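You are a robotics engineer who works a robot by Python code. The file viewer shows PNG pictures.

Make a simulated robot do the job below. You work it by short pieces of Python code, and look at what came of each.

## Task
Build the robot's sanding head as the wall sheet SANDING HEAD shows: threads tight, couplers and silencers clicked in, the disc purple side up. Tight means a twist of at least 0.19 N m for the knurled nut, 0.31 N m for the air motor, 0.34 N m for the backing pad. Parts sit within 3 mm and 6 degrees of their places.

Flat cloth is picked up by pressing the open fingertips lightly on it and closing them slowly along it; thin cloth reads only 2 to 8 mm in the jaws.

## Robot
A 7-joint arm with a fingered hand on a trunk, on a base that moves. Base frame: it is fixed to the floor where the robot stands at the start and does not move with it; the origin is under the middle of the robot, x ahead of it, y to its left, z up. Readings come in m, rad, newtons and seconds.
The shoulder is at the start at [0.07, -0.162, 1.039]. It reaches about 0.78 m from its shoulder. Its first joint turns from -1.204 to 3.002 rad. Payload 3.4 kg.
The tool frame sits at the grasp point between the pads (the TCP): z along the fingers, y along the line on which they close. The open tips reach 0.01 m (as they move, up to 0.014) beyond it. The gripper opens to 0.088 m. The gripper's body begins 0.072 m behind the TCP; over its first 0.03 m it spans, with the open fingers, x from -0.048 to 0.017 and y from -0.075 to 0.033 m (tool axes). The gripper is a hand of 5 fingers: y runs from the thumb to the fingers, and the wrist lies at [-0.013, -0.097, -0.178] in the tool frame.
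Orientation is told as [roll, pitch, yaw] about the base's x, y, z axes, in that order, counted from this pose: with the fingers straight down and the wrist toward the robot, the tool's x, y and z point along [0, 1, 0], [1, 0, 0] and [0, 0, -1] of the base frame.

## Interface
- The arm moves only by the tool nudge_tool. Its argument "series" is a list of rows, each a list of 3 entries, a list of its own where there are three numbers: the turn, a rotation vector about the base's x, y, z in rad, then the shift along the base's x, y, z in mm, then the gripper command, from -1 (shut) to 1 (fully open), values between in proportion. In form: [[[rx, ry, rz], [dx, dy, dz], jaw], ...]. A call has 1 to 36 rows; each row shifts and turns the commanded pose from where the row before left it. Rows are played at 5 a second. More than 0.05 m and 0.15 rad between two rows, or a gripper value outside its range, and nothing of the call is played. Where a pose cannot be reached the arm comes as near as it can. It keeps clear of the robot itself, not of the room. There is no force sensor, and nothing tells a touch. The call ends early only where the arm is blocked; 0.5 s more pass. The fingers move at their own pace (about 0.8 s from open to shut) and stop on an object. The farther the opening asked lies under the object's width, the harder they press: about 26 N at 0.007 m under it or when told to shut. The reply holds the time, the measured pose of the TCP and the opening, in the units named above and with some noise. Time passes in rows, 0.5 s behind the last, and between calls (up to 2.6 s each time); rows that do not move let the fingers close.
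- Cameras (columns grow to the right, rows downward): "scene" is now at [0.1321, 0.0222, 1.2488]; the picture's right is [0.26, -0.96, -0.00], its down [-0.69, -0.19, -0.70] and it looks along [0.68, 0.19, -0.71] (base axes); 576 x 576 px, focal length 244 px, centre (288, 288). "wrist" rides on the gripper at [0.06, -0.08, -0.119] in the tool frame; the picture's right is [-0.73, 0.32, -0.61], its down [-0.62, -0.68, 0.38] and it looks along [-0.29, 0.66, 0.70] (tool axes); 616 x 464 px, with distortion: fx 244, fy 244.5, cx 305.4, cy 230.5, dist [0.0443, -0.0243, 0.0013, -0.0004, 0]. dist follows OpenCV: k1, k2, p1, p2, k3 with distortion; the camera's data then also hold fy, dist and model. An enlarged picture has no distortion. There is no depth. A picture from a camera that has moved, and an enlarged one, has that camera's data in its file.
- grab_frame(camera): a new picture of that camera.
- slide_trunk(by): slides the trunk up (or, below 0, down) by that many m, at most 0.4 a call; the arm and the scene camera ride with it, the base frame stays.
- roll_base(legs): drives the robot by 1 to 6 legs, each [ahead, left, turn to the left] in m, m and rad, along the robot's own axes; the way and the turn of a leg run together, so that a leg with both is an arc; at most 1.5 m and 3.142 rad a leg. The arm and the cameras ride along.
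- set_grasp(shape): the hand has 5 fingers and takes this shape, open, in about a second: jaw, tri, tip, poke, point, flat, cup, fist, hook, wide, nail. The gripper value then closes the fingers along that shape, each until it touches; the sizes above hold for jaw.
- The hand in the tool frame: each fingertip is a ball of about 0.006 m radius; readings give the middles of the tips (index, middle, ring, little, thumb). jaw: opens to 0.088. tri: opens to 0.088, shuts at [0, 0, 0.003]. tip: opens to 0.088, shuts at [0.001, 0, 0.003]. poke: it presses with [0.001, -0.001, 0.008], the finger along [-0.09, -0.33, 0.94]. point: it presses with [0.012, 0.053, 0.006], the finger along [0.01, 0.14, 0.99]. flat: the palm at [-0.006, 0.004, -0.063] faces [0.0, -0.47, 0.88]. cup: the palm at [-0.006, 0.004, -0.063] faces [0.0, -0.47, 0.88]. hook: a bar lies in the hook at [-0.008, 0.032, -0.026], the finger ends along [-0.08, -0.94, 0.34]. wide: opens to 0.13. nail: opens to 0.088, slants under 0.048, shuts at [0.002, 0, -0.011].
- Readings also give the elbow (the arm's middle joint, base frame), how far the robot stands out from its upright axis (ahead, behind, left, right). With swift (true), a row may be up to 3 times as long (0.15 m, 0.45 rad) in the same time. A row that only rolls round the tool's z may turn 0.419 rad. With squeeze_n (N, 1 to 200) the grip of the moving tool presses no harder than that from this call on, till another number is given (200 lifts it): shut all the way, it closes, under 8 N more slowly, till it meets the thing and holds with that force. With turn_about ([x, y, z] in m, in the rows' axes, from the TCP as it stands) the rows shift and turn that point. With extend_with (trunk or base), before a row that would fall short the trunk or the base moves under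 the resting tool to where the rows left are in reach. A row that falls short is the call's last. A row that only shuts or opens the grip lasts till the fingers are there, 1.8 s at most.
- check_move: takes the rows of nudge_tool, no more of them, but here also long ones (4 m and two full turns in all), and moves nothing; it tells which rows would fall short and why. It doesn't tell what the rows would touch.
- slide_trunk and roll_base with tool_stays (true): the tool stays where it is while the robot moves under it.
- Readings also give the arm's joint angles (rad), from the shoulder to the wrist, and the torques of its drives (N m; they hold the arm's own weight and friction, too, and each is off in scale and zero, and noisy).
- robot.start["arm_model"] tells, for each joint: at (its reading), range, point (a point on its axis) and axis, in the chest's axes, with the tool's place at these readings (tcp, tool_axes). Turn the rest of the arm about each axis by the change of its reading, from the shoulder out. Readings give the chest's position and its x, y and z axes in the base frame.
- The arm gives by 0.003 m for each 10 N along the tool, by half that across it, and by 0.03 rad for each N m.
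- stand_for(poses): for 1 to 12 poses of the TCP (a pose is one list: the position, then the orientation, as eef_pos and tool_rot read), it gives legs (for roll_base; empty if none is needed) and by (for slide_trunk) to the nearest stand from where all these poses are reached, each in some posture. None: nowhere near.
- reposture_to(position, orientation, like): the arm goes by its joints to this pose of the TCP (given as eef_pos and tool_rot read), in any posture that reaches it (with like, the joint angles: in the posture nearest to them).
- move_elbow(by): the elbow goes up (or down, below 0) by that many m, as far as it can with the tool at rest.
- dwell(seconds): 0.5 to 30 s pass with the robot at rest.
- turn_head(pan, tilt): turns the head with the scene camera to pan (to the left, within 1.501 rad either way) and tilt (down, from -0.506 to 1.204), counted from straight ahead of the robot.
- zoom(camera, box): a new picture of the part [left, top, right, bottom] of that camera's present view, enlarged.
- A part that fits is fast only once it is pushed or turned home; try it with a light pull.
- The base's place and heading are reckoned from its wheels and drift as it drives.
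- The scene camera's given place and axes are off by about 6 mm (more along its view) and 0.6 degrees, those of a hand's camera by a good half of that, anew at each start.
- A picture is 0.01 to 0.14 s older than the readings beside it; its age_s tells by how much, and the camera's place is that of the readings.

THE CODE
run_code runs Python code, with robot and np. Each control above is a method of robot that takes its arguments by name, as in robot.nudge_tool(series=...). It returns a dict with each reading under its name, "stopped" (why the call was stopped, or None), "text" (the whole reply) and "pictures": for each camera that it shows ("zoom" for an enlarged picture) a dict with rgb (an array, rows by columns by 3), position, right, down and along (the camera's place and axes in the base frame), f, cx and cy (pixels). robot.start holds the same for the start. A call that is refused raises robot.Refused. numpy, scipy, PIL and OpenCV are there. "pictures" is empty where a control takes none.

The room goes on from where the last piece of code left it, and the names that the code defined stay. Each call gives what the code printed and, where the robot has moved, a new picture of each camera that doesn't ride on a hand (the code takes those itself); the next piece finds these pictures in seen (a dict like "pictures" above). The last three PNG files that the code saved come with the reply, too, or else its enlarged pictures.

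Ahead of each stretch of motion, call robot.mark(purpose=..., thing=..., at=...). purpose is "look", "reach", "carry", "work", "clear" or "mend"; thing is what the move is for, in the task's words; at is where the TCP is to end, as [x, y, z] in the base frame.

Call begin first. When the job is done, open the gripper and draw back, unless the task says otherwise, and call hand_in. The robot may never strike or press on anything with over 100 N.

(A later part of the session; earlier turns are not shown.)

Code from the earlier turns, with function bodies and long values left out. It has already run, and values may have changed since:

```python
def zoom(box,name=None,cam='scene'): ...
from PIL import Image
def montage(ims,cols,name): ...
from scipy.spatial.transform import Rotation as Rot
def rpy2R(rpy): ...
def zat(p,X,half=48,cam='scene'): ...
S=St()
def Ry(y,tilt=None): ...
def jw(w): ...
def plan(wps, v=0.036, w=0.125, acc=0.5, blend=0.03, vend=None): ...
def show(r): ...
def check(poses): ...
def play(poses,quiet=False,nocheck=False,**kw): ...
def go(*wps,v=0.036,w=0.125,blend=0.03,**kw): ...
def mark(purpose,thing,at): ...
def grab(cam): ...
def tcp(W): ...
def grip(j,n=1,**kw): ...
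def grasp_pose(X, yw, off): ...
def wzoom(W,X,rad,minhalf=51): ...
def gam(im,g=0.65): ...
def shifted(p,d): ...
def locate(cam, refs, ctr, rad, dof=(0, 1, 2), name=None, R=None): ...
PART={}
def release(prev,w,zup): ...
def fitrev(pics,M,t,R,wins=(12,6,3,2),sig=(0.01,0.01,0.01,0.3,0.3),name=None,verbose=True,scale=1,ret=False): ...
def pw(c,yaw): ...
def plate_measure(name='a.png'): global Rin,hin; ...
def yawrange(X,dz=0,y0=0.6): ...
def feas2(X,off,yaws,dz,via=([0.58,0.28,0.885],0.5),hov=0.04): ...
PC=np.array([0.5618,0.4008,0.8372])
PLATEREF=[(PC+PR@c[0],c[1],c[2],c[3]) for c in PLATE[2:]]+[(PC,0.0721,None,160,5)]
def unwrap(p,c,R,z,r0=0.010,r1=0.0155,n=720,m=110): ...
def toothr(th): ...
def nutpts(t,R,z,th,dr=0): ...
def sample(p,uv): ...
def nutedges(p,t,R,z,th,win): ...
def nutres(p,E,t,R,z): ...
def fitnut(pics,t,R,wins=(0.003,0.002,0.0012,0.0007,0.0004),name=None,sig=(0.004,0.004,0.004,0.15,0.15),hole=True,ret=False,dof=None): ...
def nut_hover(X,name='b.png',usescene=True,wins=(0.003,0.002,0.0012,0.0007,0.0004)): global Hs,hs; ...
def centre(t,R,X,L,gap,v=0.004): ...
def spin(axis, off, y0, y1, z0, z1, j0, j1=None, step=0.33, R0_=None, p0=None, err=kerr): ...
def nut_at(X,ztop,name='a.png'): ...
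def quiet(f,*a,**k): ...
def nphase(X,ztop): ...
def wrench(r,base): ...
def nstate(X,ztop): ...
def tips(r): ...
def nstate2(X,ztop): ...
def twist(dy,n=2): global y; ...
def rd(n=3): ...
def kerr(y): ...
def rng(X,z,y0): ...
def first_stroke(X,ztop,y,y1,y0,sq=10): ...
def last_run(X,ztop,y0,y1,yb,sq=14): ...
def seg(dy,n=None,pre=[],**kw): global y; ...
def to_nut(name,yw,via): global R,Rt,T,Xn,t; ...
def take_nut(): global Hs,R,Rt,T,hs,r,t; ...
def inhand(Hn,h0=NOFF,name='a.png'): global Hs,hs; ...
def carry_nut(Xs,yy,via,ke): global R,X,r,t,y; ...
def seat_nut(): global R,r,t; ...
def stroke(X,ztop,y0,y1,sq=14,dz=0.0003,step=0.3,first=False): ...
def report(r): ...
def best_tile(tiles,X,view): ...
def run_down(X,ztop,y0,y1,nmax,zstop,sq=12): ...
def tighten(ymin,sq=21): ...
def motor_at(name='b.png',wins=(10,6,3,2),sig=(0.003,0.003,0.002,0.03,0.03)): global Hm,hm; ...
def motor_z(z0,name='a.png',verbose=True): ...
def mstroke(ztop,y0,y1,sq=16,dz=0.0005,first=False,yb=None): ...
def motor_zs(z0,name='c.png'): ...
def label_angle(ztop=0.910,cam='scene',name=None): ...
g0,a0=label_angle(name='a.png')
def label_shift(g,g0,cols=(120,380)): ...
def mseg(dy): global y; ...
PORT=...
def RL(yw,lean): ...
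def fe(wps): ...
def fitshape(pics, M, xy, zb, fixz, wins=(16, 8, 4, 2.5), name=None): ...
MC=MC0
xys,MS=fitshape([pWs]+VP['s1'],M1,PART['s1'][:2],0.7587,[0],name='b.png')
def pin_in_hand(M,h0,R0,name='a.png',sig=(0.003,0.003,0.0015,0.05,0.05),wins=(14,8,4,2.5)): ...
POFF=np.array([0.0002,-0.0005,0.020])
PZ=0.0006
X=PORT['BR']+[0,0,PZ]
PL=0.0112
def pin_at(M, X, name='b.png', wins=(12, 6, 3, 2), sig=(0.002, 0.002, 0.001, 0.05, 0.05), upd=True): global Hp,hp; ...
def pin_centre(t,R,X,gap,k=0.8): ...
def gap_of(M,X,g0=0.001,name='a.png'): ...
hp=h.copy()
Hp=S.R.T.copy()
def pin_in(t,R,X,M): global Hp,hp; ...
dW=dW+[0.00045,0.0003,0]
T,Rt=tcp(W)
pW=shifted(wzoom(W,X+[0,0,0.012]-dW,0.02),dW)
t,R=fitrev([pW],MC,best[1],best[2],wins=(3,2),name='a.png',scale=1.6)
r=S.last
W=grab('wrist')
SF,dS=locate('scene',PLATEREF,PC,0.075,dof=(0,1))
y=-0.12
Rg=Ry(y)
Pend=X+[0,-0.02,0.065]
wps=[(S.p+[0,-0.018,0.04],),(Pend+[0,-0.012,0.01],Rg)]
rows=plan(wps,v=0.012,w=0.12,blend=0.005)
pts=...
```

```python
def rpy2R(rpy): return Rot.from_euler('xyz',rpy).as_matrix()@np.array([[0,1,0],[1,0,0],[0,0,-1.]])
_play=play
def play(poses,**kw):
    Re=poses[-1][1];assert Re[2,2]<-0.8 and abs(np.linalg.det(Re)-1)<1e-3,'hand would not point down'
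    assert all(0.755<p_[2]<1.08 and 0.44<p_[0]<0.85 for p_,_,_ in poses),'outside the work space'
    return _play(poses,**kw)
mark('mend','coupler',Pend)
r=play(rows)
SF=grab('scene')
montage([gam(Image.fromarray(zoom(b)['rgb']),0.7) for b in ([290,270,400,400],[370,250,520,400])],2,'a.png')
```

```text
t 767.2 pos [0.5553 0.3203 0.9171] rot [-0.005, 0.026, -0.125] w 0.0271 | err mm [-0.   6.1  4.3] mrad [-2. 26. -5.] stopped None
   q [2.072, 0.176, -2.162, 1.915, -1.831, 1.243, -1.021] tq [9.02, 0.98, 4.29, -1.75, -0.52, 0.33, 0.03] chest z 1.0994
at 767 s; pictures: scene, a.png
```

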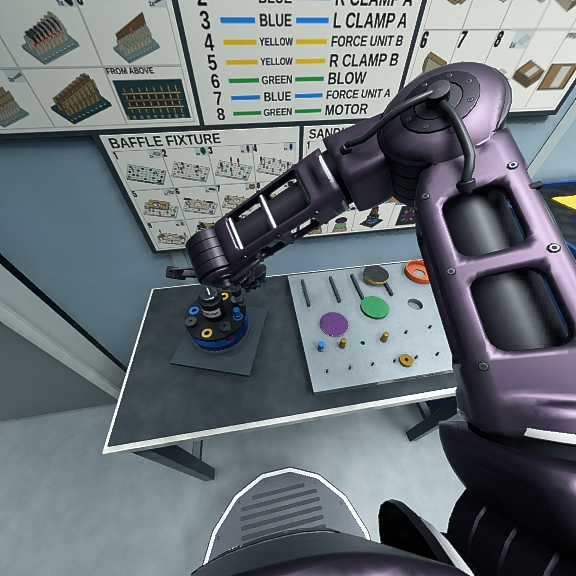

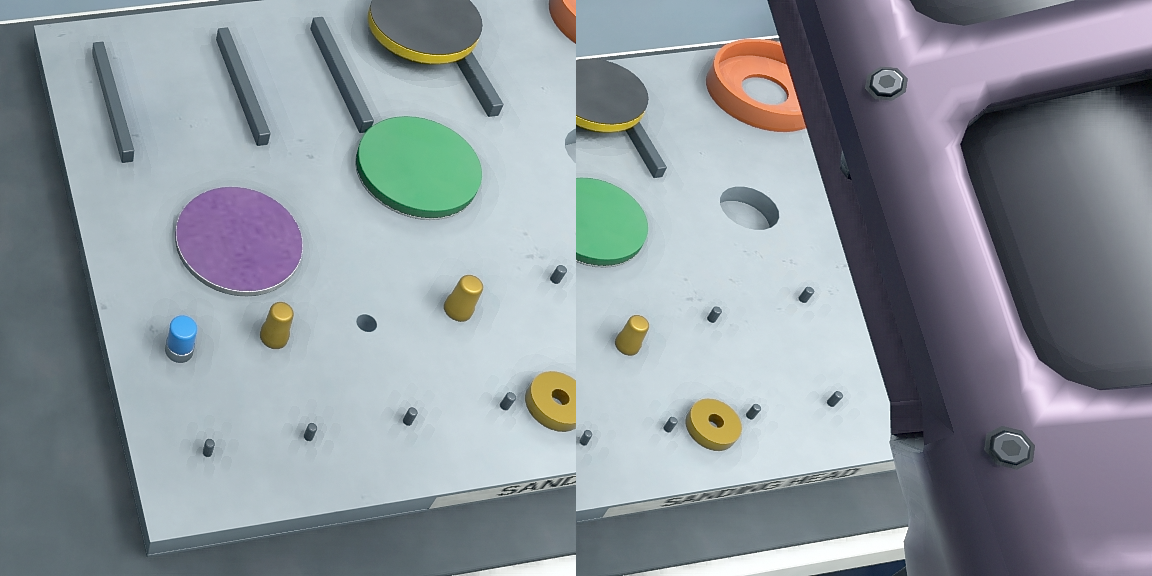

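```python
Rm=rpy2R(r['tool_rot']);S.R=Rot.from_rotvec([-0.002,0,0.004]).as_matrix()@Rm;S.p=np.array(r['eef_pos'])-[0.0008,-0.001,-0.0006]
PRESS=np.array([0.0,-0.0013,0.0325])
P,Rg=grasp_pose(X+[0,0,0.006],y,PRESS);P=P-np.array([0.0019,-0.0008,-0.0008])
mark('work','coupler',P-[0,0,0.012])
r=go((P+[0,-0.002,0.014],Rg,jw(0.001)),(P,),v=0.012,blend=0.006,squeeze_n=15);tq0=r['joint torques']
g,h=gap_of(MC,X,0.0,'a.png')
SF=grab('scene');gam(Image.fromarray(zat(SF,X+[0,0,0.015],18)['rgb']),0.75).save('b.png')
```

```text
t 769.0 pos [0.5543 0.3457 0.8767] rot [0.0, 0.001, -0.123] w 0.0 | err mm [-0.4 -1.1 -0.4] mrad [ 0.  1. -3.] stopped None
   q [1.967, 0.073, -2.192, 1.834, -1.918, 1.241, -0.934] tq [9.04, 2.05, 4.7, -1.2, -0.45, 0.29, 0.04] chest z 1.0994
  gap mm 0.66 xy [-0.01  0.23] tilt [0. 0.] in hand [ 0.6  1.1 36.7] true-cmd [-0.6 -0.9 -2. ] [[3.0, 1.4, 2.9], [-1.8, -6.6, 4.0]] (array([0., 0., 0.]), np.float64(0.0))
at 769 s; pictures: scene, a.png, b.png
```

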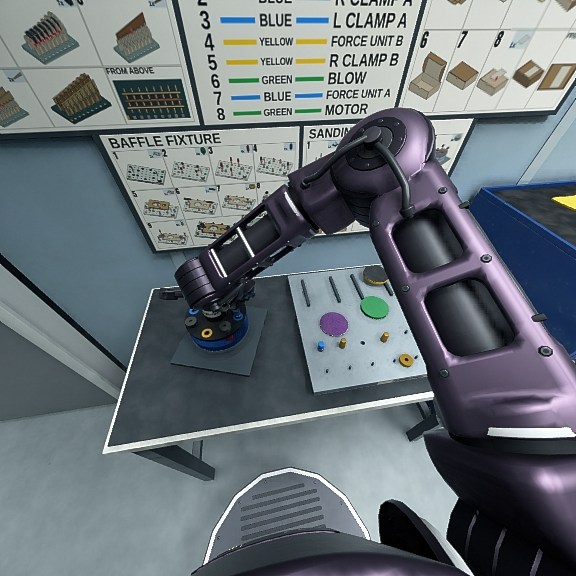

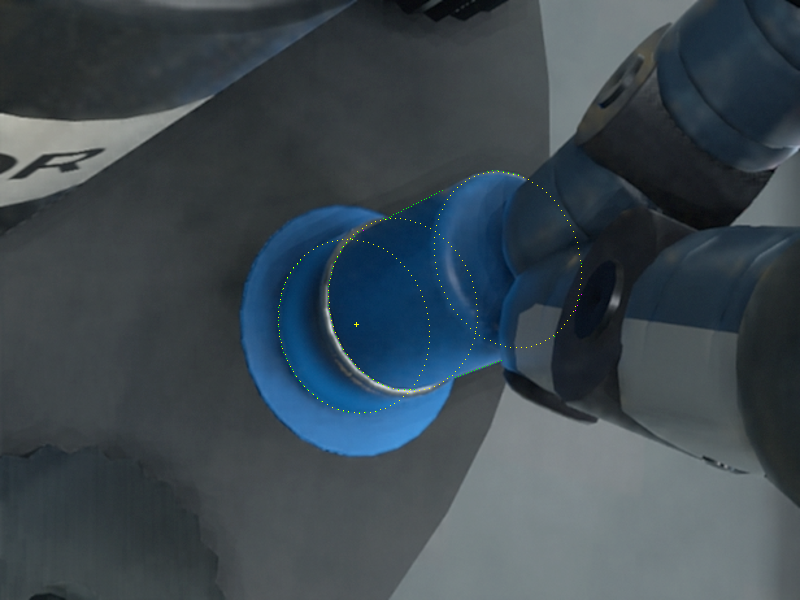

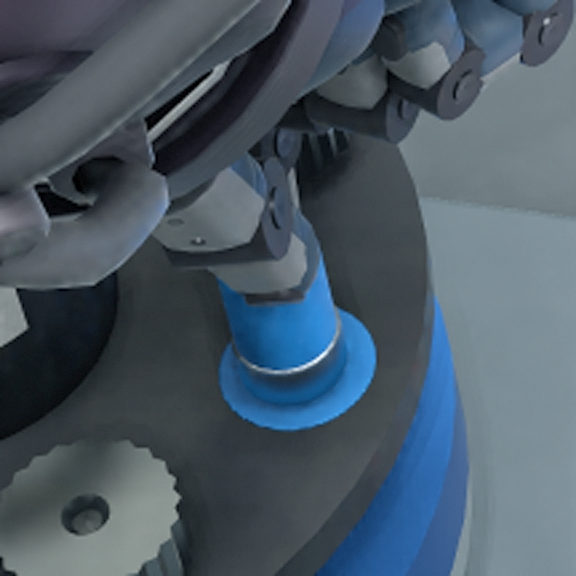

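```python
P=S.p+S.R@np.array([0,0.003,0])
r=play([(P+[0,0,0.0003],S.R,S.j),(P-[0,0,0.001],S.R,S.j),(P-[0,0,0.003],S.R,S.j),(P-[0,0,0.005],S.R,S.j),(P-[0,0,0.006],S.R,S.j)])
g,h=gap_of(MC,X,0.0,'a.png')
```

```text
t 770.9 pos [0.5559 0.3451 0.87  ] rot [0.002, 0.0, -0.126] w 0.0 | err mm [-1.8 -1.4 -1.1] mrad [ 2. -0. -6.] stopped None
   q [1.953, 0.073, -2.201, 1.822, -1.93, 1.234, -0.935] tq [8.29, 0.87, 3.86, -1.39, -0.5, 0.31, 0.07] chest z 1.0994
  gap mm -0.1 xy [0.   0.03] tilt [-0.  0.] in hand [-0.4 -2.2 32.8] true-cmd [-0.1 -0.1 -0.6] [[3.1, -6.7, -1.1], [-5.8, 3.2, -1.2]] (array([0.6, 1.5, 2.6]), np.float64(0.02))
at 771 s; pictures: scene, a.png
```

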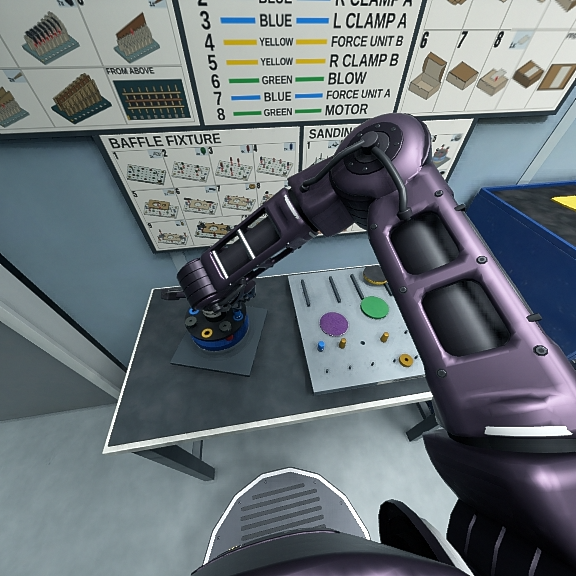

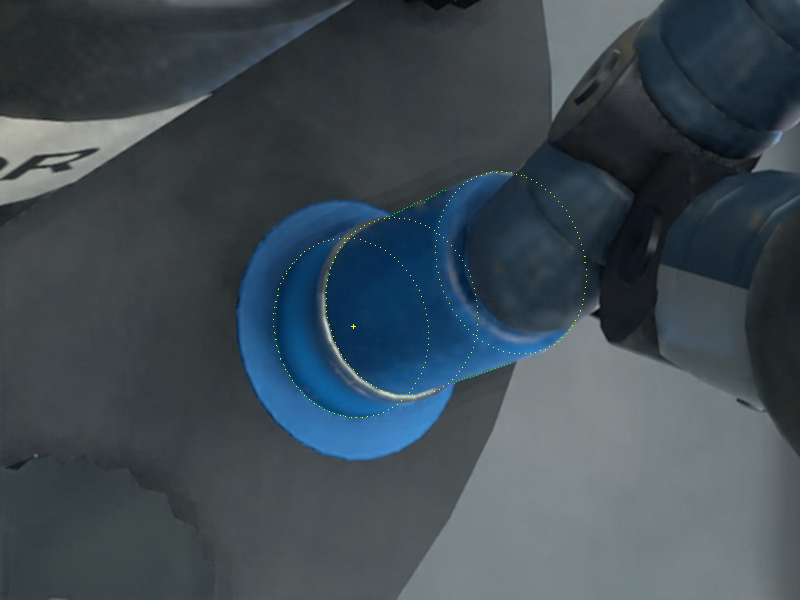

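```python
r=go((S.p+[0,0,0.006],),(S.p+[0,0,0.013],None,jw(0.015)),v=0.007,blend=0.002)
r=robot.set_grasp(shape='poke');S.j=1;S.last=r;show(r);print(np.round(np.array(r['fingertips'])*1000,1));tq0=r['joint torques']
g,h=gap_of(MC,X,0.0,'a.png')
SF=grab('scene');gam(Image.fromarray(zat(SF,X+[0,0,0.03],24)['rgb']),0.75).save('b.png')
```

```text
t 772.5 pos [0.5557 0.3468 0.8823] rot [0.001, 0.0, -0.126] w 0.015 | err mm [-2.   0.3 -1.8] mrad [ 1. -0. -6.] stopped None
   q [1.979, 0.082, -2.183, 1.829, -1.904, 1.244, -0.955] tq [8.93, 0.86, 4.54, -1.6, -0.45, 0.28, 0.0] chest z 1.0994
t 774.1 pos [0.5562 0.3467 0.8821] rot [0.001, 0.0, -0.126] w 0.0 | err mm [-1.5  0.2 -2. ] mrad [ 1. -0. -6.] stopped None
   q [1.977, 0.082, -2.183, 1.829, -1.906, 1.243, -0.956] tq [9.31, 1.12, 4.98, -1.65, -0.42, 0.23, 0.01] chest z 1.0994
[[  2.6   3.7   3.7]
 [ -7.   -3.1 -35.1]
 [-20.6  -5.9 -42.1]
 [-32.1  -7.  -47.4]
 [ 10.2   0.3 -31.7]]
  gap mm -0.16 xy [-0.  0.] tilt [-0.  0.] in hand [-0.1 -2.1 44.3] true-cmd [-0.3 -0.4 -2.1] [[2.6, 3.7, 3.7], [10.2, 0.3, -31.7]] (array([0., 0., 0.]), np.float64(0.0))
at 774 s; pictures: scene, a.png, b.png
```

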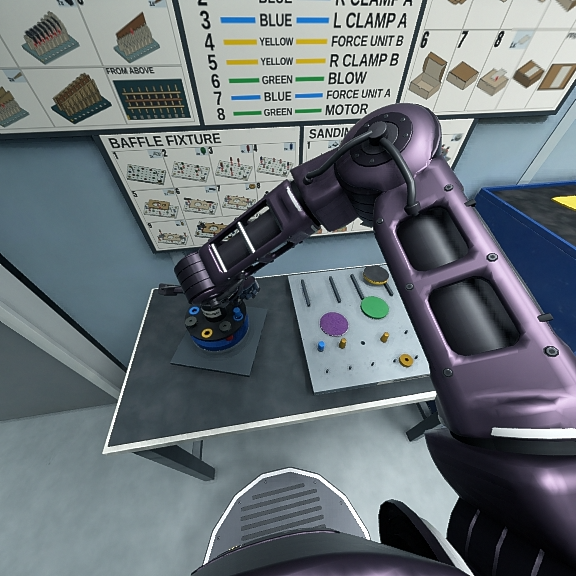

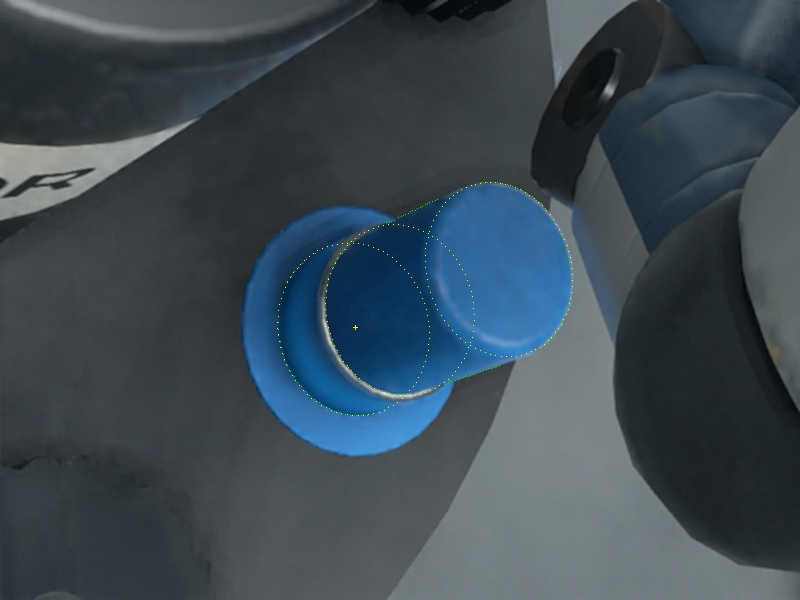

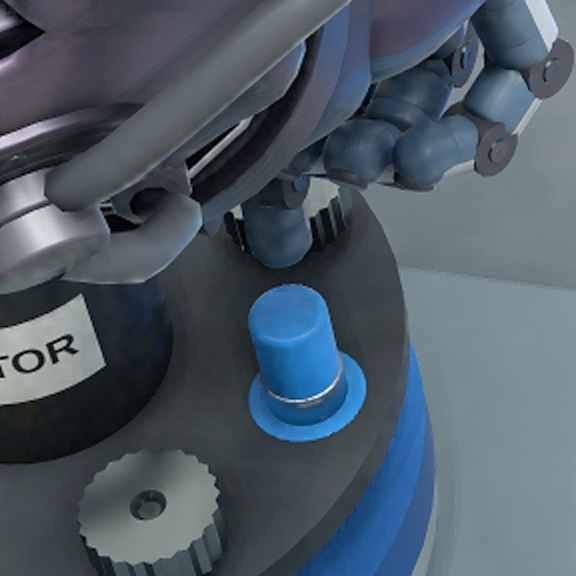

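```python
def pk(h,top): return S.p+S.R@np.array([h[0]-0.002,h[1]-0.0015,h[2]-top-0.0092])
P=pk(h,0.026)
r=go((P+[0,0,0.003],),(P-[0,0,0.004],),v=0.004,blend=0.001,squeeze_n=200)
g,h=gap_of(MC,X,0.0,'a.png')
SF=grab('scene');gam(Image.fromarray(zat(SF,X+[0,0,0.02],20)['rgb']),0.75).save('b.png')
```

```text
t 775.9 pos [0.552  0.3429 0.8714] rot [0.004, -0.001, -0.123] w 0.0 | err mm [-1.9 -1.9  0.4] mrad [ 4. -1. -3.] stopped None
   q [1.957, 0.077, -2.196, 1.843, -1.936, 1.244, -0.92] tq [7.51, 1.22, 3.11, 0.07, 0.19, 0.07, -0.21] chest z 1.0995
  gap mm -0.14 xy [-0.  0.] tilt [-0.  0.] in hand [ 2.2  1.6 33.7] true-cmd [-0.4 -0.6  0.4] [[1.8, -0.9, 1.4], [5.1, -2.8, -34.9]] (array([-2. , -0.9,  4.8]), np.float64(-0.15))
at 776 s; pictures: scene, a.png, b.png
```

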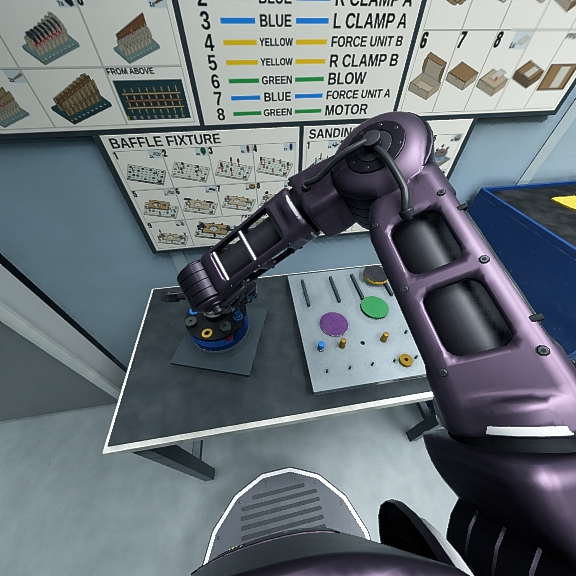

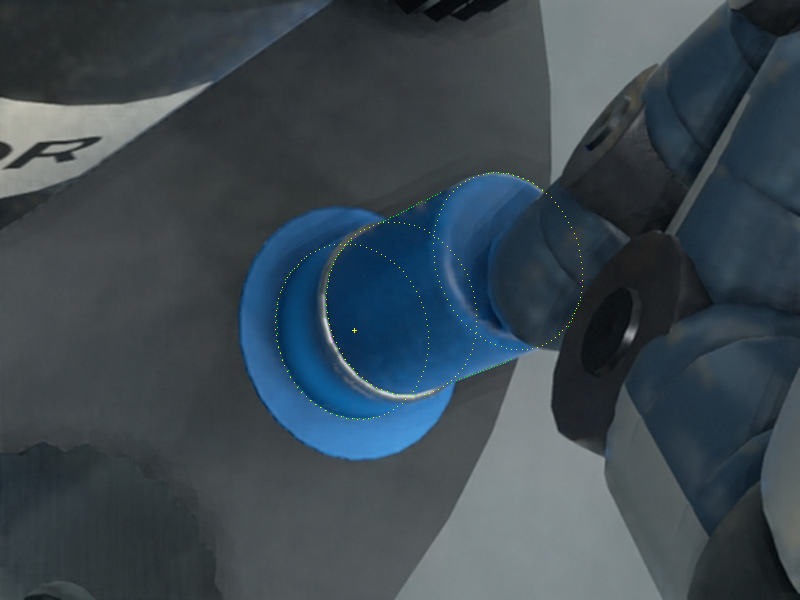

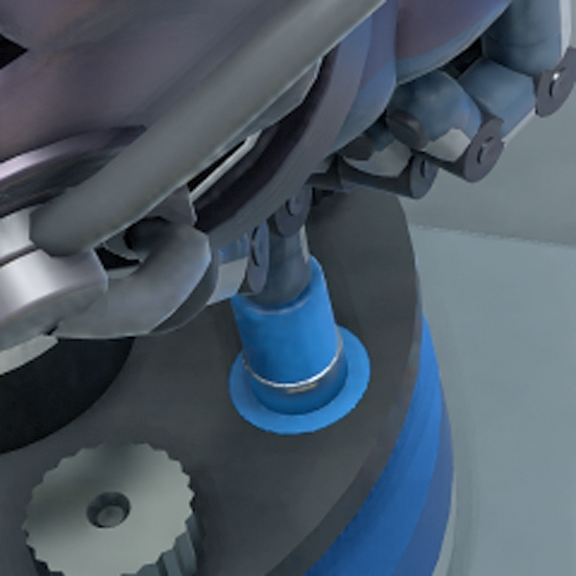

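```python
FD=np.array([-0.03,-0.2,0.98])
r=go((S.p+S.R@FD*0.004,),v=0.002)
g,h=gap_of(MC,X,0.0,'a.png')
```

```text
t 776.9 pos [0.5523 0.3428 0.8713] rot [0.007, -0.008, -0.126] w 0.0 | err mm [-0.8 -2.   4.2] mrad [ 6. -9. -6.] stopped None
   q [1.955, 0.077, -2.197, 1.843, -1.944, 1.244, -0.915] tq [4.29, -0.9, 1.55, 1.53, 0.73, -0.5, -0.26] chest z 1.0985
  gap mm -0.12 xy [0.   0.01] tilt [-0.  0.] in hand [ 1.9  1.2 33.9] true-cmd [ 0.6 -0.4  4.5] [[1.8, -0.9, 1.4], [5.0, -3.0, -33.9]] (array([-1.2, -1.8, 12.7]), np.float64(-0.17))
at 777 s; pictures: scene, a.png
```

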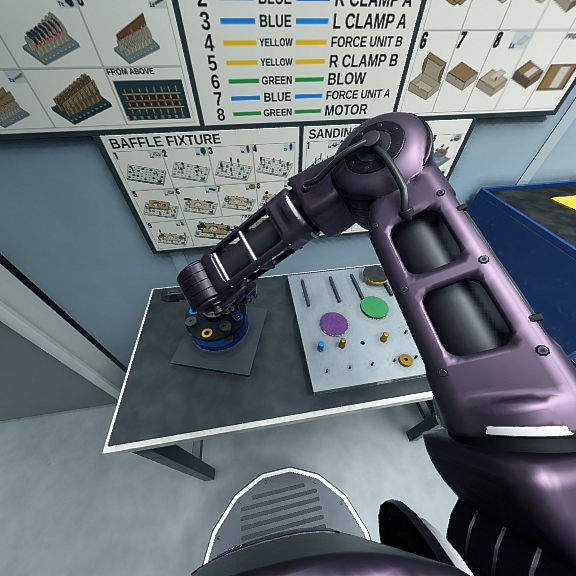

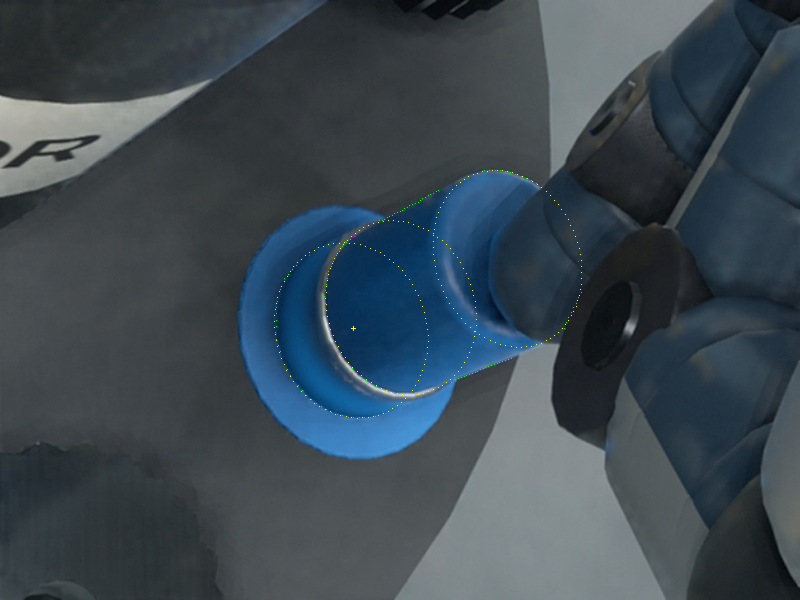

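```python
r=go((S.p+S.R@FD*0.0035,),v=0.002)
g,h=gap_of(MC,X,0.0,'a.png')
P=S.p+[0,0,0.0115+0.005]+S.R@np.array([0.0025,0.0045,0])
r=go((S.p-S.R@FD*0.009,),(P,),v=0.007,blend=0.002,quiet=True)
r=robot.set_grasp(shape='tip');S.j=1;S.last=r;tq0=r['joint torques']
g,h=gap_of(MC,X,0.0,'b.png')
```

```text
t 778.4 pos [0.5518 0.3429 0.8713] rot [0.011, -0.012, -0.127] w 0.0 | err mm [-0.5 -1.8  7.7] mrad [  9. -13.  -7.] stopped None
   q [1.953, 0.075, -2.197, 1.843, -1.95, 1.248, -0.906] tq [2.22, -2.22, 0.2, 3.57, 1.3, -1.44, -0.28] chest z 1.0982
  gap mm -0.17 xy [0. 0.] tilt [-0.  0.] in hand [ 1.6  1.6 34.1] true-cmd [ 0.7 -0.2  8. ] [[1.5, 0.2, 1.2], [5.0, -3.0, -33.9]] (array([ 0.3, -3.8, 19.7]), np.float64(-0.16))
  gap mm -0.17 xy [-0.01 -0.  ] tilt [-0.  0.] in hand [ 0.  -1.5 40.1] true-cmd [-0.3 -0.7 -2.4] [[-0.1, 47.4, 3.0], [0.2, -47.7, 1.4]] (array([0., 0., 0.]), np.float64(0.0))
at 781 s; pictures: scene, a.png, b.png
```

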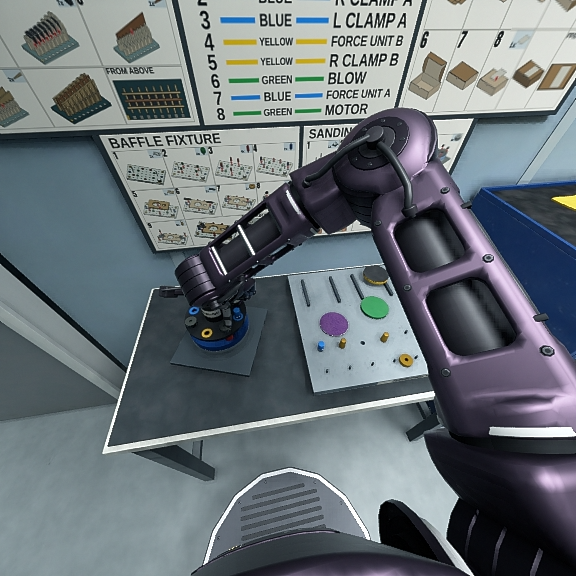

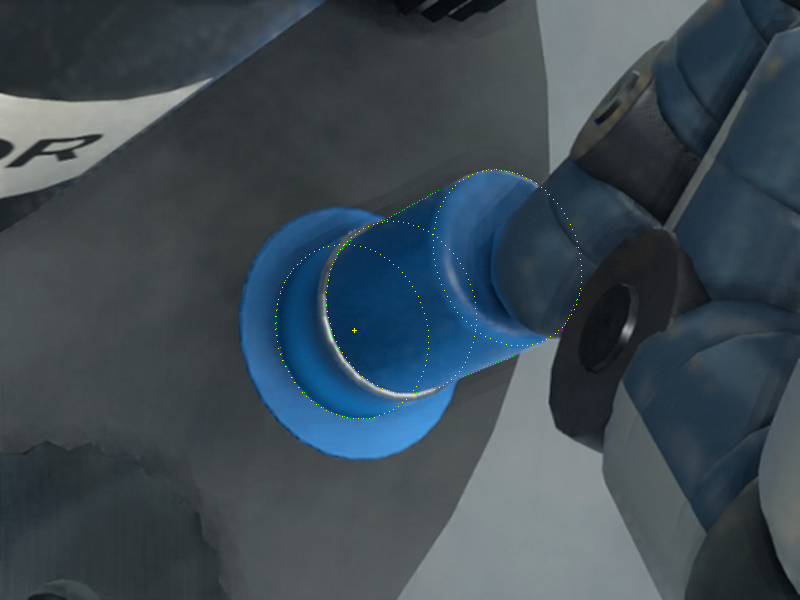

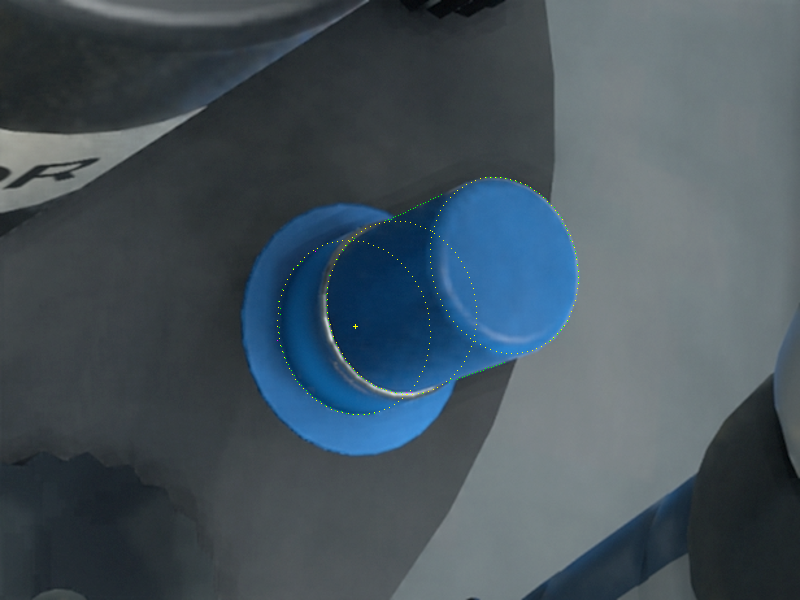

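```python
CHK=np.array([-0.0005,-0.0015,0.0205])
P=S.p+S.R@(h-CHK)
r=go((P+[0,0,0.010],None,jw(0.028)),(P,None,jw(0.024)),v=0.005,blend=0.002,quiet=True);tq0=r['joint torques']
r=grip(-1,squeeze_n=2.5);g,h=gap_of(MC,X,0.0,'a.png')
r=go((S.p+[0,0,0.002],),v=0.002,quiet=True);g,h=gap_of(MC,X,0.0,'b.png')
```

```text
t 784.0 pos [0.5561 0.3462 0.8583] rot [0.0, -0.001, -0.126] w 0.0117 | err mm [-1.1 -1.  -2.3] mrad [-0. -1. -6.] stopped None
   q [1.922, 0.065, -2.208, 1.813, -1.958, 1.237, -0.918] tq [9.61, 1.11, 4.77, -1.46, -0.53, 0.27, 0.03] chest z 1.0979
  gap mm -0.36 xy [ 0.18 -0.  ] tilt [-0.  0.] in hand [-0.7 -0.6 20.5] true-cmd [-1.1 -0.4 -2.6] [[1.4, 10.2, 4.1], [-0.4, -13.5, 2.2]] (array([ 0.1, -0.9, -1.6]), np.float64(-0.02))
  gap mm -0.38 xy [ 0.18 -0.  ] tilt [-0.  0.] in hand [-0.5 -0.6 21.4] true-cmd [-1.  -0.6 -3.8] [[1.4, 10.2, 4.1], [-0.4, -13.5, 2.2]] (array([-0.1, -1.7, -5.2]), np.float64(0.01))
at 785 s; pictures: scene, a.png, b.png
```

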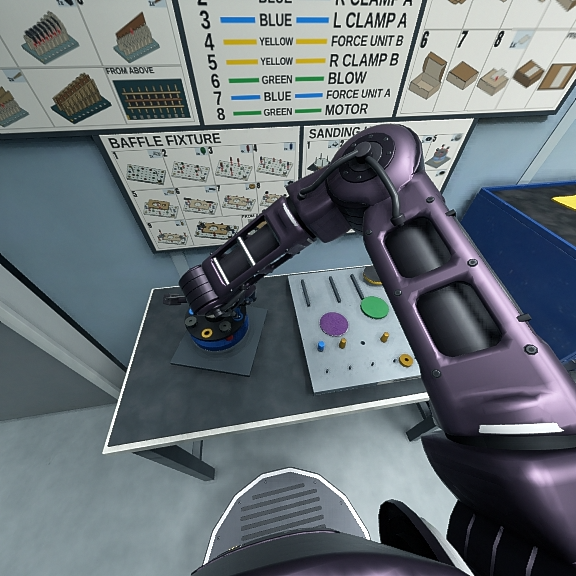

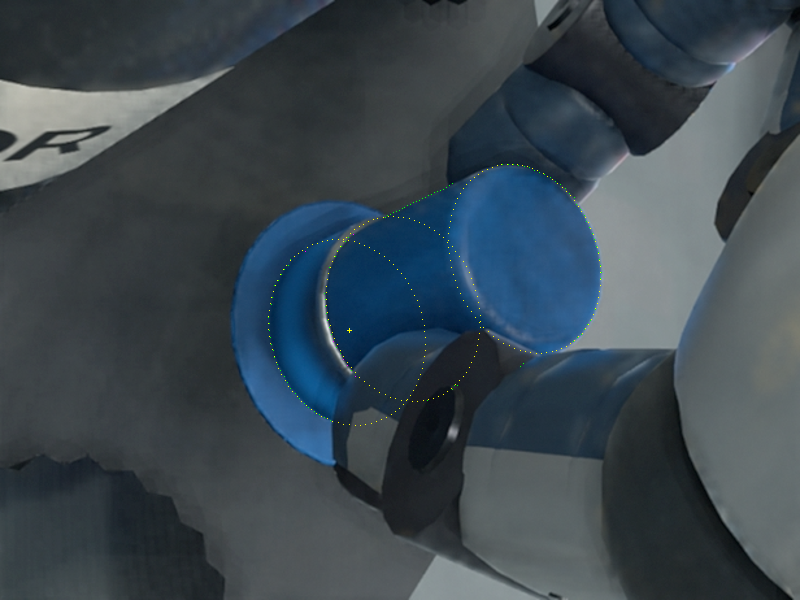

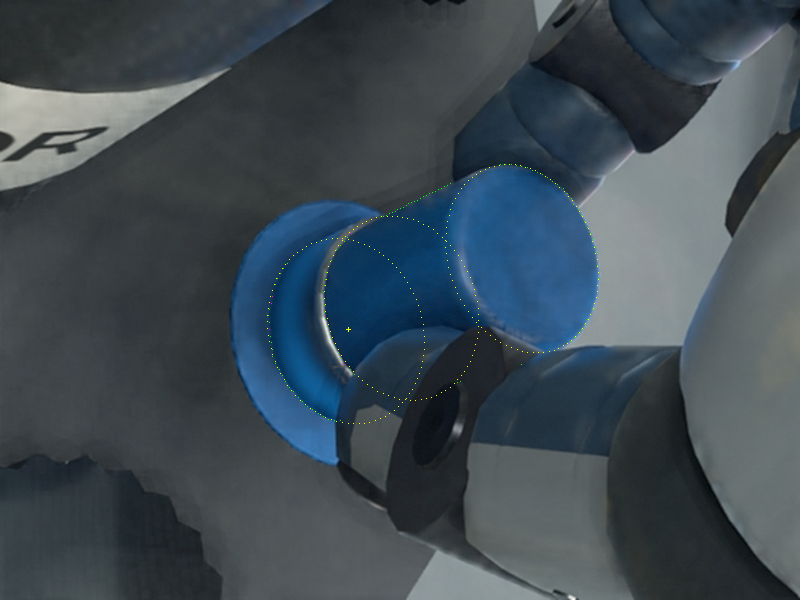

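```python
def sync(e):  # e: true - commanded as last seen; keep my commanded pose honest
    S.p=S.p+np.array(e)-np.array([0.0005,-0.001,-0.0007])
sync([-0.001,-0.0005,-0.0024])
def to_pin(name,M,Rg,via,what):
    global t,R,h,Rt,POFF,Xb
    Xb=np.r_[np.array(PART[name])[:2],0.7587];hgt=0.026 if M is MC else 0.0277
    # the pinch point (tool z 0.003) lies on the axis, 8.5 mm under the top
    Pp=Xb+[0,0,hgt-0.0085];G=Pp-Rg@np.array([-0.0005,-0.001,0.003]);POFF=Rg.T@(Xb-G);E0=np.array([0.001,-0.0012,-0.0007])
    wps=via+[(G-E0+[0,0.015,0.075],Rg,jw(0.03)),(G-E0+[0,0,0.017],)]
    c=check(plan(wps+[(G-E0,)],v=0.042));print(c)
    if c:return False
    mark('reach',what,G);r=go(*wps,v=0.042,blend=0.02)
    t,R,h,Rt=pin_in_hand(M,POFF+Rg.T@[0,0,-0.017],np.eye(3),sig=(0.003,0.003,0.0006,0.002,0.002),wins=(30,16,8,4,2.5));return True
release('coupler',0.028,0.89)
PART['s2']=np.array([0.5541,-0.0160,0.7861]);PART['s1']=np.array([0.5332,0.0918,0.786]);PART['c1']=np.array([0.5229,0.1456,0.7837])
to_pin('s2',MS,RL(0.42,0),[(S.p+[0,-0.006,0.032],),([0.553,0.22,0.89],0.1)],'silencer')
```

```text
None
t 789.8 pos [ 0.5521 -0.0153  0.7975] rot [0.003, 0.001, 0.416] w 0.0265 | err mm [-1.7 -1.4 -1.1] mrad [ 2.  2. -4.] stopped None
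   q [1.765, 1.522, -2.248, 2.108, -2.302, 0.616, -2.37] tq [4.15, -2.42, 5.89, 1.71, -0.3, -0.31, 0.0] chest z 1.0982
  fit t [ 0.5548 -0.0162  0.7578] axis deg [ 0.15  0.02 57.3 ] rms 0.32 n 271 / 271
in hand [-0.7  2.2 39.1] [[0.4, 20.9, 4.1], [-0.1, -22.0, 2.7]]
at 790 s; pictures: scene, a.png
```

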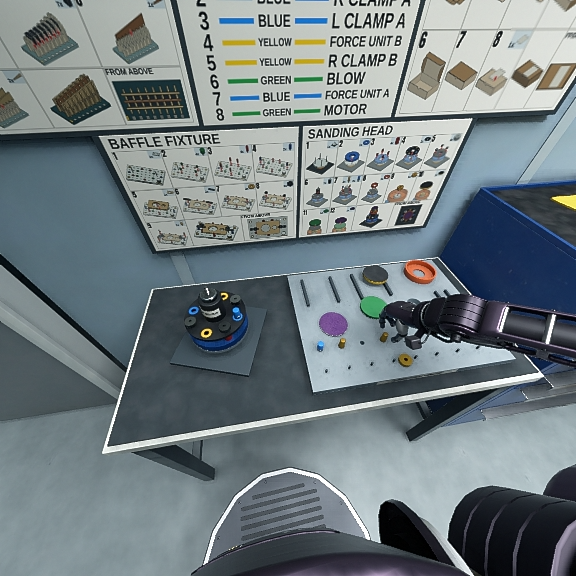

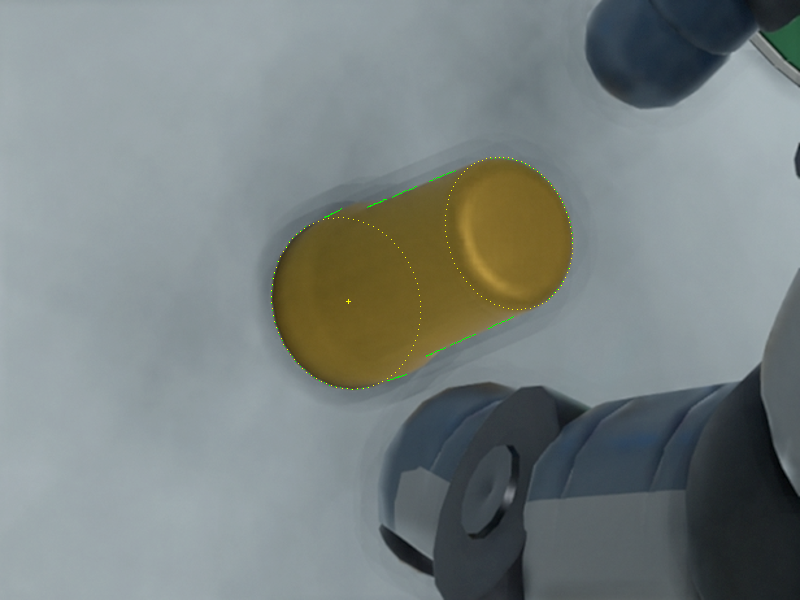

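```python
def take_pin(M,what,dest):
    global t,R,h,Rt,hp,Hp,r
    P=S.p+Rt@(h-POFF);go((P+[0,0,0.010],),(P,None,jw(0.025)),v=0.006,blend=0.002,quiet=True)
    t,R,h,Rt=pin_in_hand(M,POFF,np.eye(3),'a.png',sig=(0.003,0.003,0.0006,0.002,0.002))
    d=h-POFF;rows=[]
    if abs(d[0])>0.0007 or abs(d[1])>0.0012:
        dd=Rt@d;dd[2]=0;rows=[(S.p+0.8*dd,S.R,S.j)]*2;print('trim',np.round(dd*1000,1))
    r=play(rows+[(rows[-1][0] if rows else S.p,S.R,-1)],squeeze_n=5,quiet=True)
    t,R,h,Rt=pin_in_hand(M,POFF,np.eye(3),'b.png')
    mark('carry',what,dest)
    r=go((S.p+[0,0,0.022],),v=0.006)
    t,R,h,Rt=pin_in_hand(M,h,R,'c.png');hp,Hp=h,Rt.T@R
take_pin(MS,'silencer',PORT['YF']+[0,0,0.023])
```

```text
fit t [ 0.5556 -0.0165  0.758 ] axis deg [ 0.19 -0.08 57.3 ] rms 0.51 n 245 / 252
in hand [-1.2 -2.4 22.3] [[0.5, 19.4, 4.4], [0.9, -20.0, 3.1]]
trim [-1.  -1.2  0. ]
  fit t [ 0.5552 -0.0158  0.7587] axis deg [-0.27  0.23 57.29] rms 0.47 n 194 / 201
in hand [-0.  -2.5 21. ] [[1.1, 8.2, 4.3], [-0.4, -12.8, 3.5]]
t 795.2 pos [ 0.5563 -0.014   0.8032] rot [0.001, 0.002, 0.417] w 0.0064 | err mm [ 0.3 -0.2 -0.5] mrad [ 0.  2. -3.] stopped None
   q [1.759, 1.518, -2.22, 2.108, -2.274, 0.632, -2.388] tq [4.14, -2.88, 6.14, 1.16, -0.2, -0.36, -0.05] chest z 1.0982
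  fit t [ 0.5545 -0.0165  0.7804] axis deg [ 0.01 -0.25 57.3 ] rms 0.47 n 192 / 201
in hand [-0.4 -1.8 22.3] [[1.1, 8.2, 4.3], [-0.4, -12.8, 3.5]]
at 795 s; pictures: scene, a.png, b.png, c.png
```

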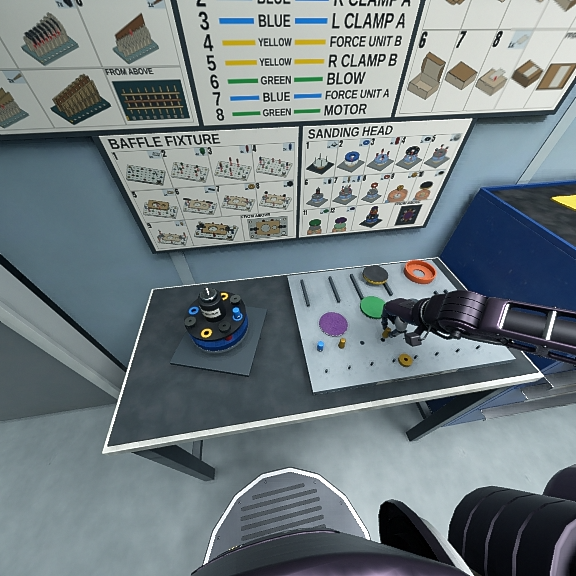

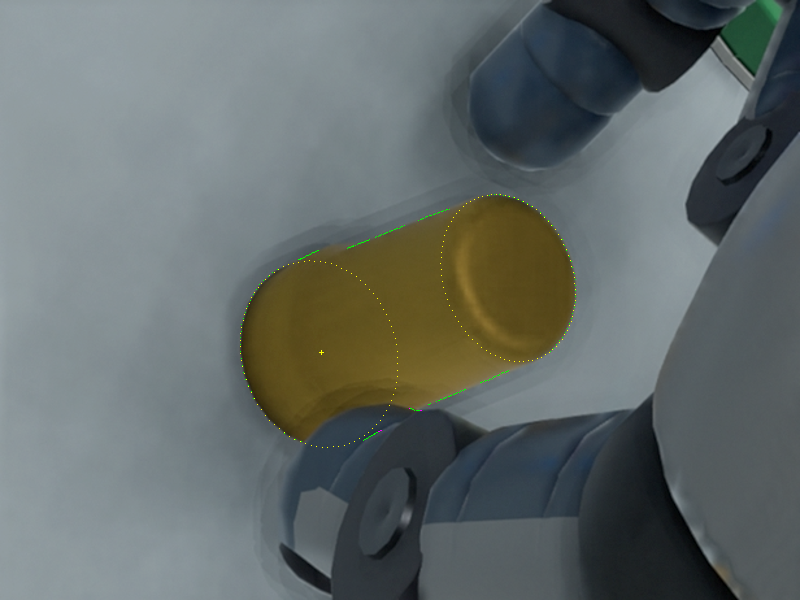

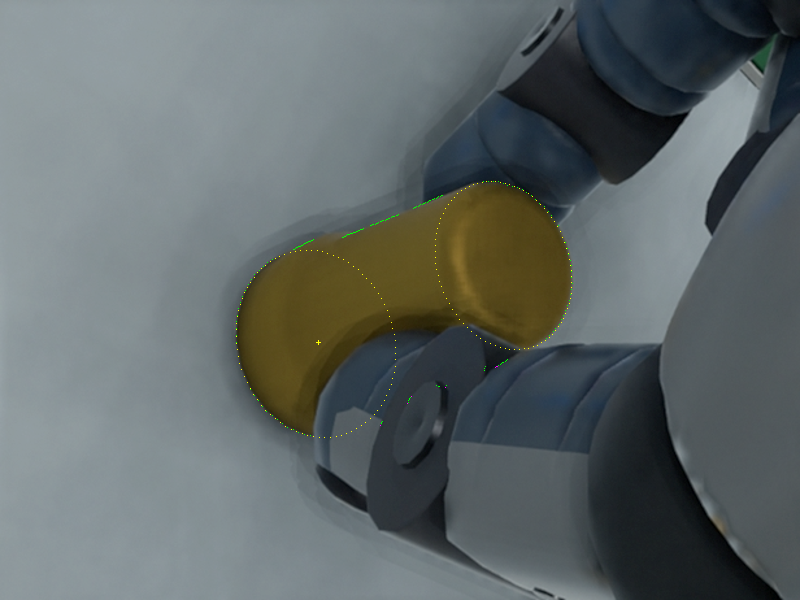

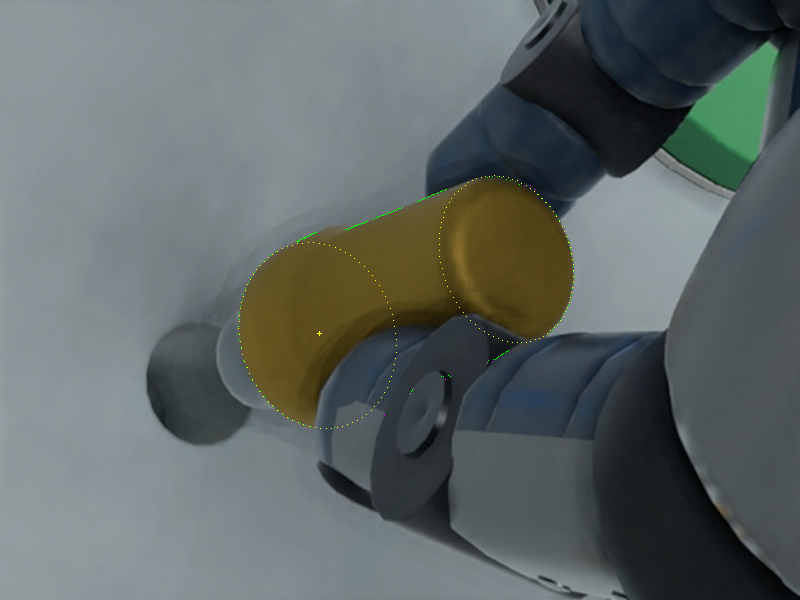

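```python
BLUE=False;MSP=MS+[('c',-0.0104,0.0046,None,'near')]
def carry_pin(port,Rg,via,M,ke=(0.0003,-0.0012,-0.0007)):
    global X,t,R,r
    X=PORT[port]+[0,0,PZ];a=Rg@Hp[:,2];Rh=Rot.from_rotvec(np.cross(a,[0,0,1])).as_matrix()@Rg
    Ph=X+[0,0,PL+0.007]-Rh@hp-np.array(ke)
    wps=via(S.p.copy(),Ph,Rh)+[(Ph,)];c=check(plan(wps,v=0.028));print(c)
    if c:return
    r=go(*wps,v=0.028,blend=0.02);print(r['width'])
    t,R=pin_at(M,X)
carry_pin('YF',RL(1.13,0),lambda p0,Ph,Rh:[(p0+[0.003,0.02,0.05],),([0.61,0.22,0.902],0.8),(Ph+[0.012,-0.035,0.022],Rh)],MSP)
```

```text
None
t 800.2 pos [0.618  0.3963 0.8773] rot [-0.005, 0.0, 1.129] w 0.005 | err mm [ 1.5 -1.  -1.7] mrad [-0. -3. -1.] stopped None
   q [1.644, 0.316, -1.84, 1.431, -1.656, 0.712, -2.838] tq [10.86, 0.64, 6.28, -0.19, -0.26, -0.47, 0.08] chest z 1.0987
0.005
  fit t [0.615  0.3938 0.8577] axis deg [ 0.04  3.4  57.19] rms 0.41 n 230 / 232
  cam [-0.7  1.1  1.3] true-cmd [ 0.  -0.5 -1. ] ring off [ 0.14 -0.66  0.  ] 54
  pin tip - port mm [-1.47 -1.19  8.73] shoulder gap 19.91 in hand [ 0.3 -3.4 20.4]
at 800 s; pictures: scene, b.png
```

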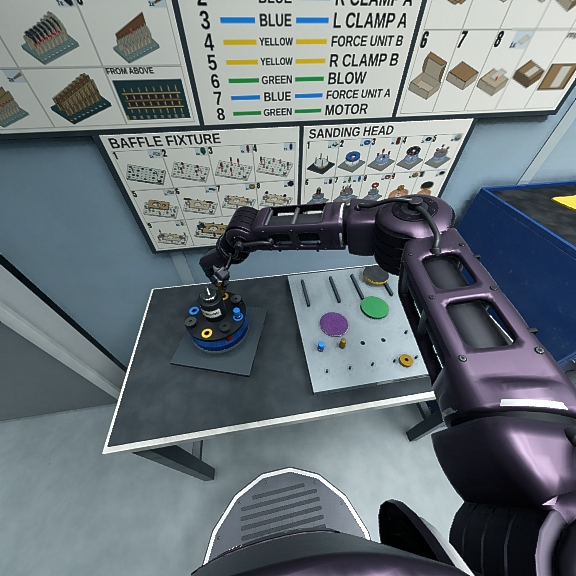

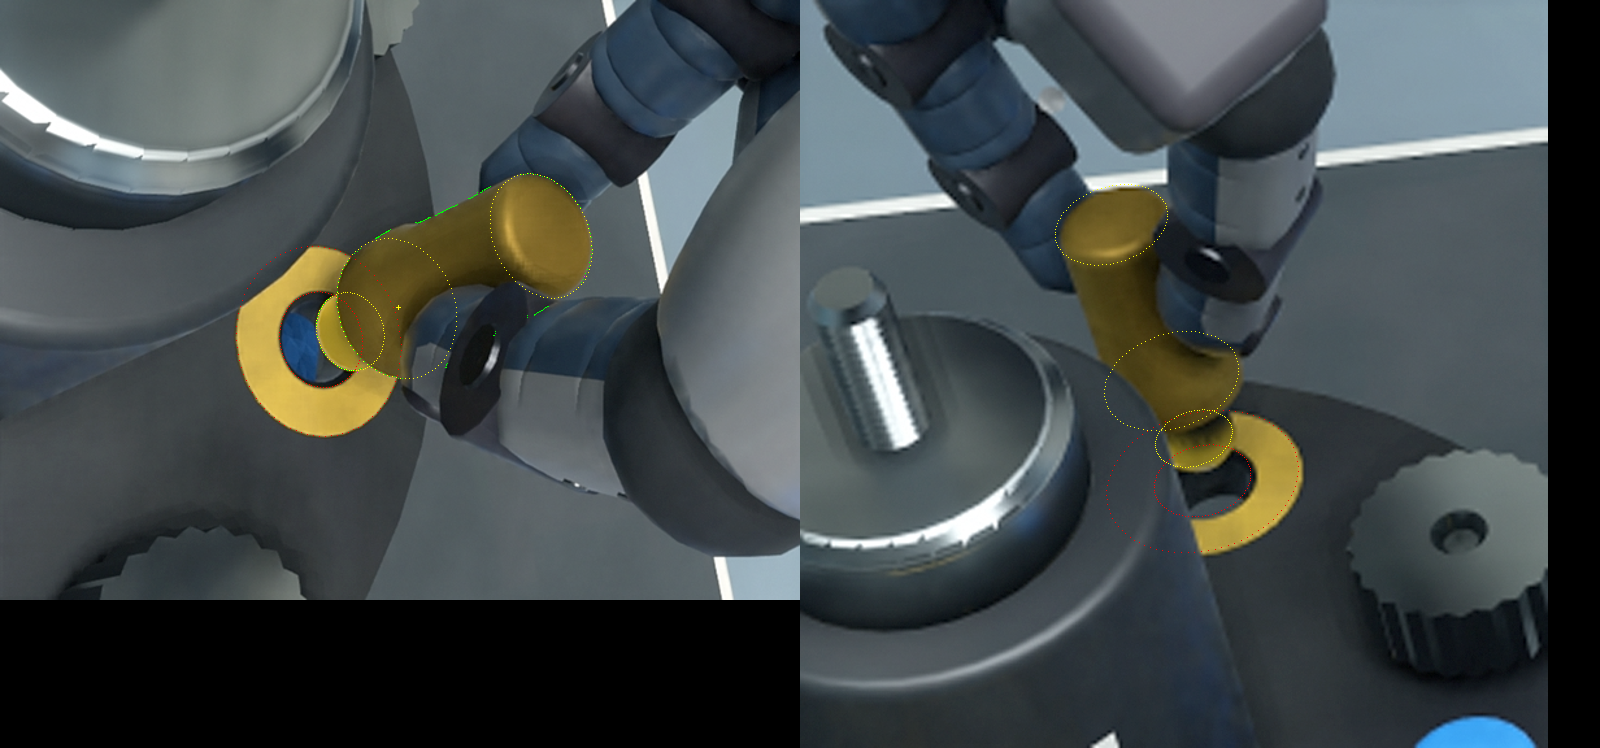

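```python
r=pin_centre(t,R,X,0.002);tq0=r['joint torques']
t,R=pin_at(MSP,X,'a.png')
def pin_in(t,R,X,M):
    global hp,Hp
    e=t-PL*R[:,2]-X;g=(t-X)[2];k=0.8
    r=go((S.p+[-e[0]*k,-e[1]*k,-max(0,e[2]-0.0007)],),(S.p+[-e[0]*k,-e[1]*k,-g+0.006],),v=0.003,blend=0.0005,quiet=True)
    t,R=pin_at(M,X,'b.png')
    if (t-X)[2]<0.0078 and R[2,2]>np.cos(np.radians(5)):
        r=go((S.p+[0,0,-(t-X)[2]-0.0003],),v=0.003,quiet=True)
        return gap_of(M,X,0.0005,'c.png')
    return None,None
e=t-PL*R[:,2]-X
if np.linalg.norm(e[:2])<0.0014: g,h=pin_in(t,R,X,MS)
```

```text
t 801.4 pos [0.6186 0.3965 0.8721] rot [0.019, -0.033, 1.129] w 0.005 | err mm [ 0.9 -0.6 -0.3] mrad [ 4.  5. -1.] stopped None
   q [1.62, 0.337, -1.833, 1.438, -1.669, 0.67, -2.841] tq [10.4, 0.54, 6.59, 0.19, -0.19, -0.52, -0.08] chest z 1.0987
  fit t [0.6147 0.3943 0.8514] axis deg [ 0.66  1.07 57.28] rms 0.41 n 224 / 231
  cam [0.  0.4 0.2] true-cmd [-0.8 -0.7 -0.5] ring off [ 0.17 -0.75  0.  ] 60
  pin tip - port mm [-1.82 -0.24  2.42] shoulder gap 13.62 in hand [ 0.6 -3.6 20.4]
at 801 s; pictures: scene, a.png
```

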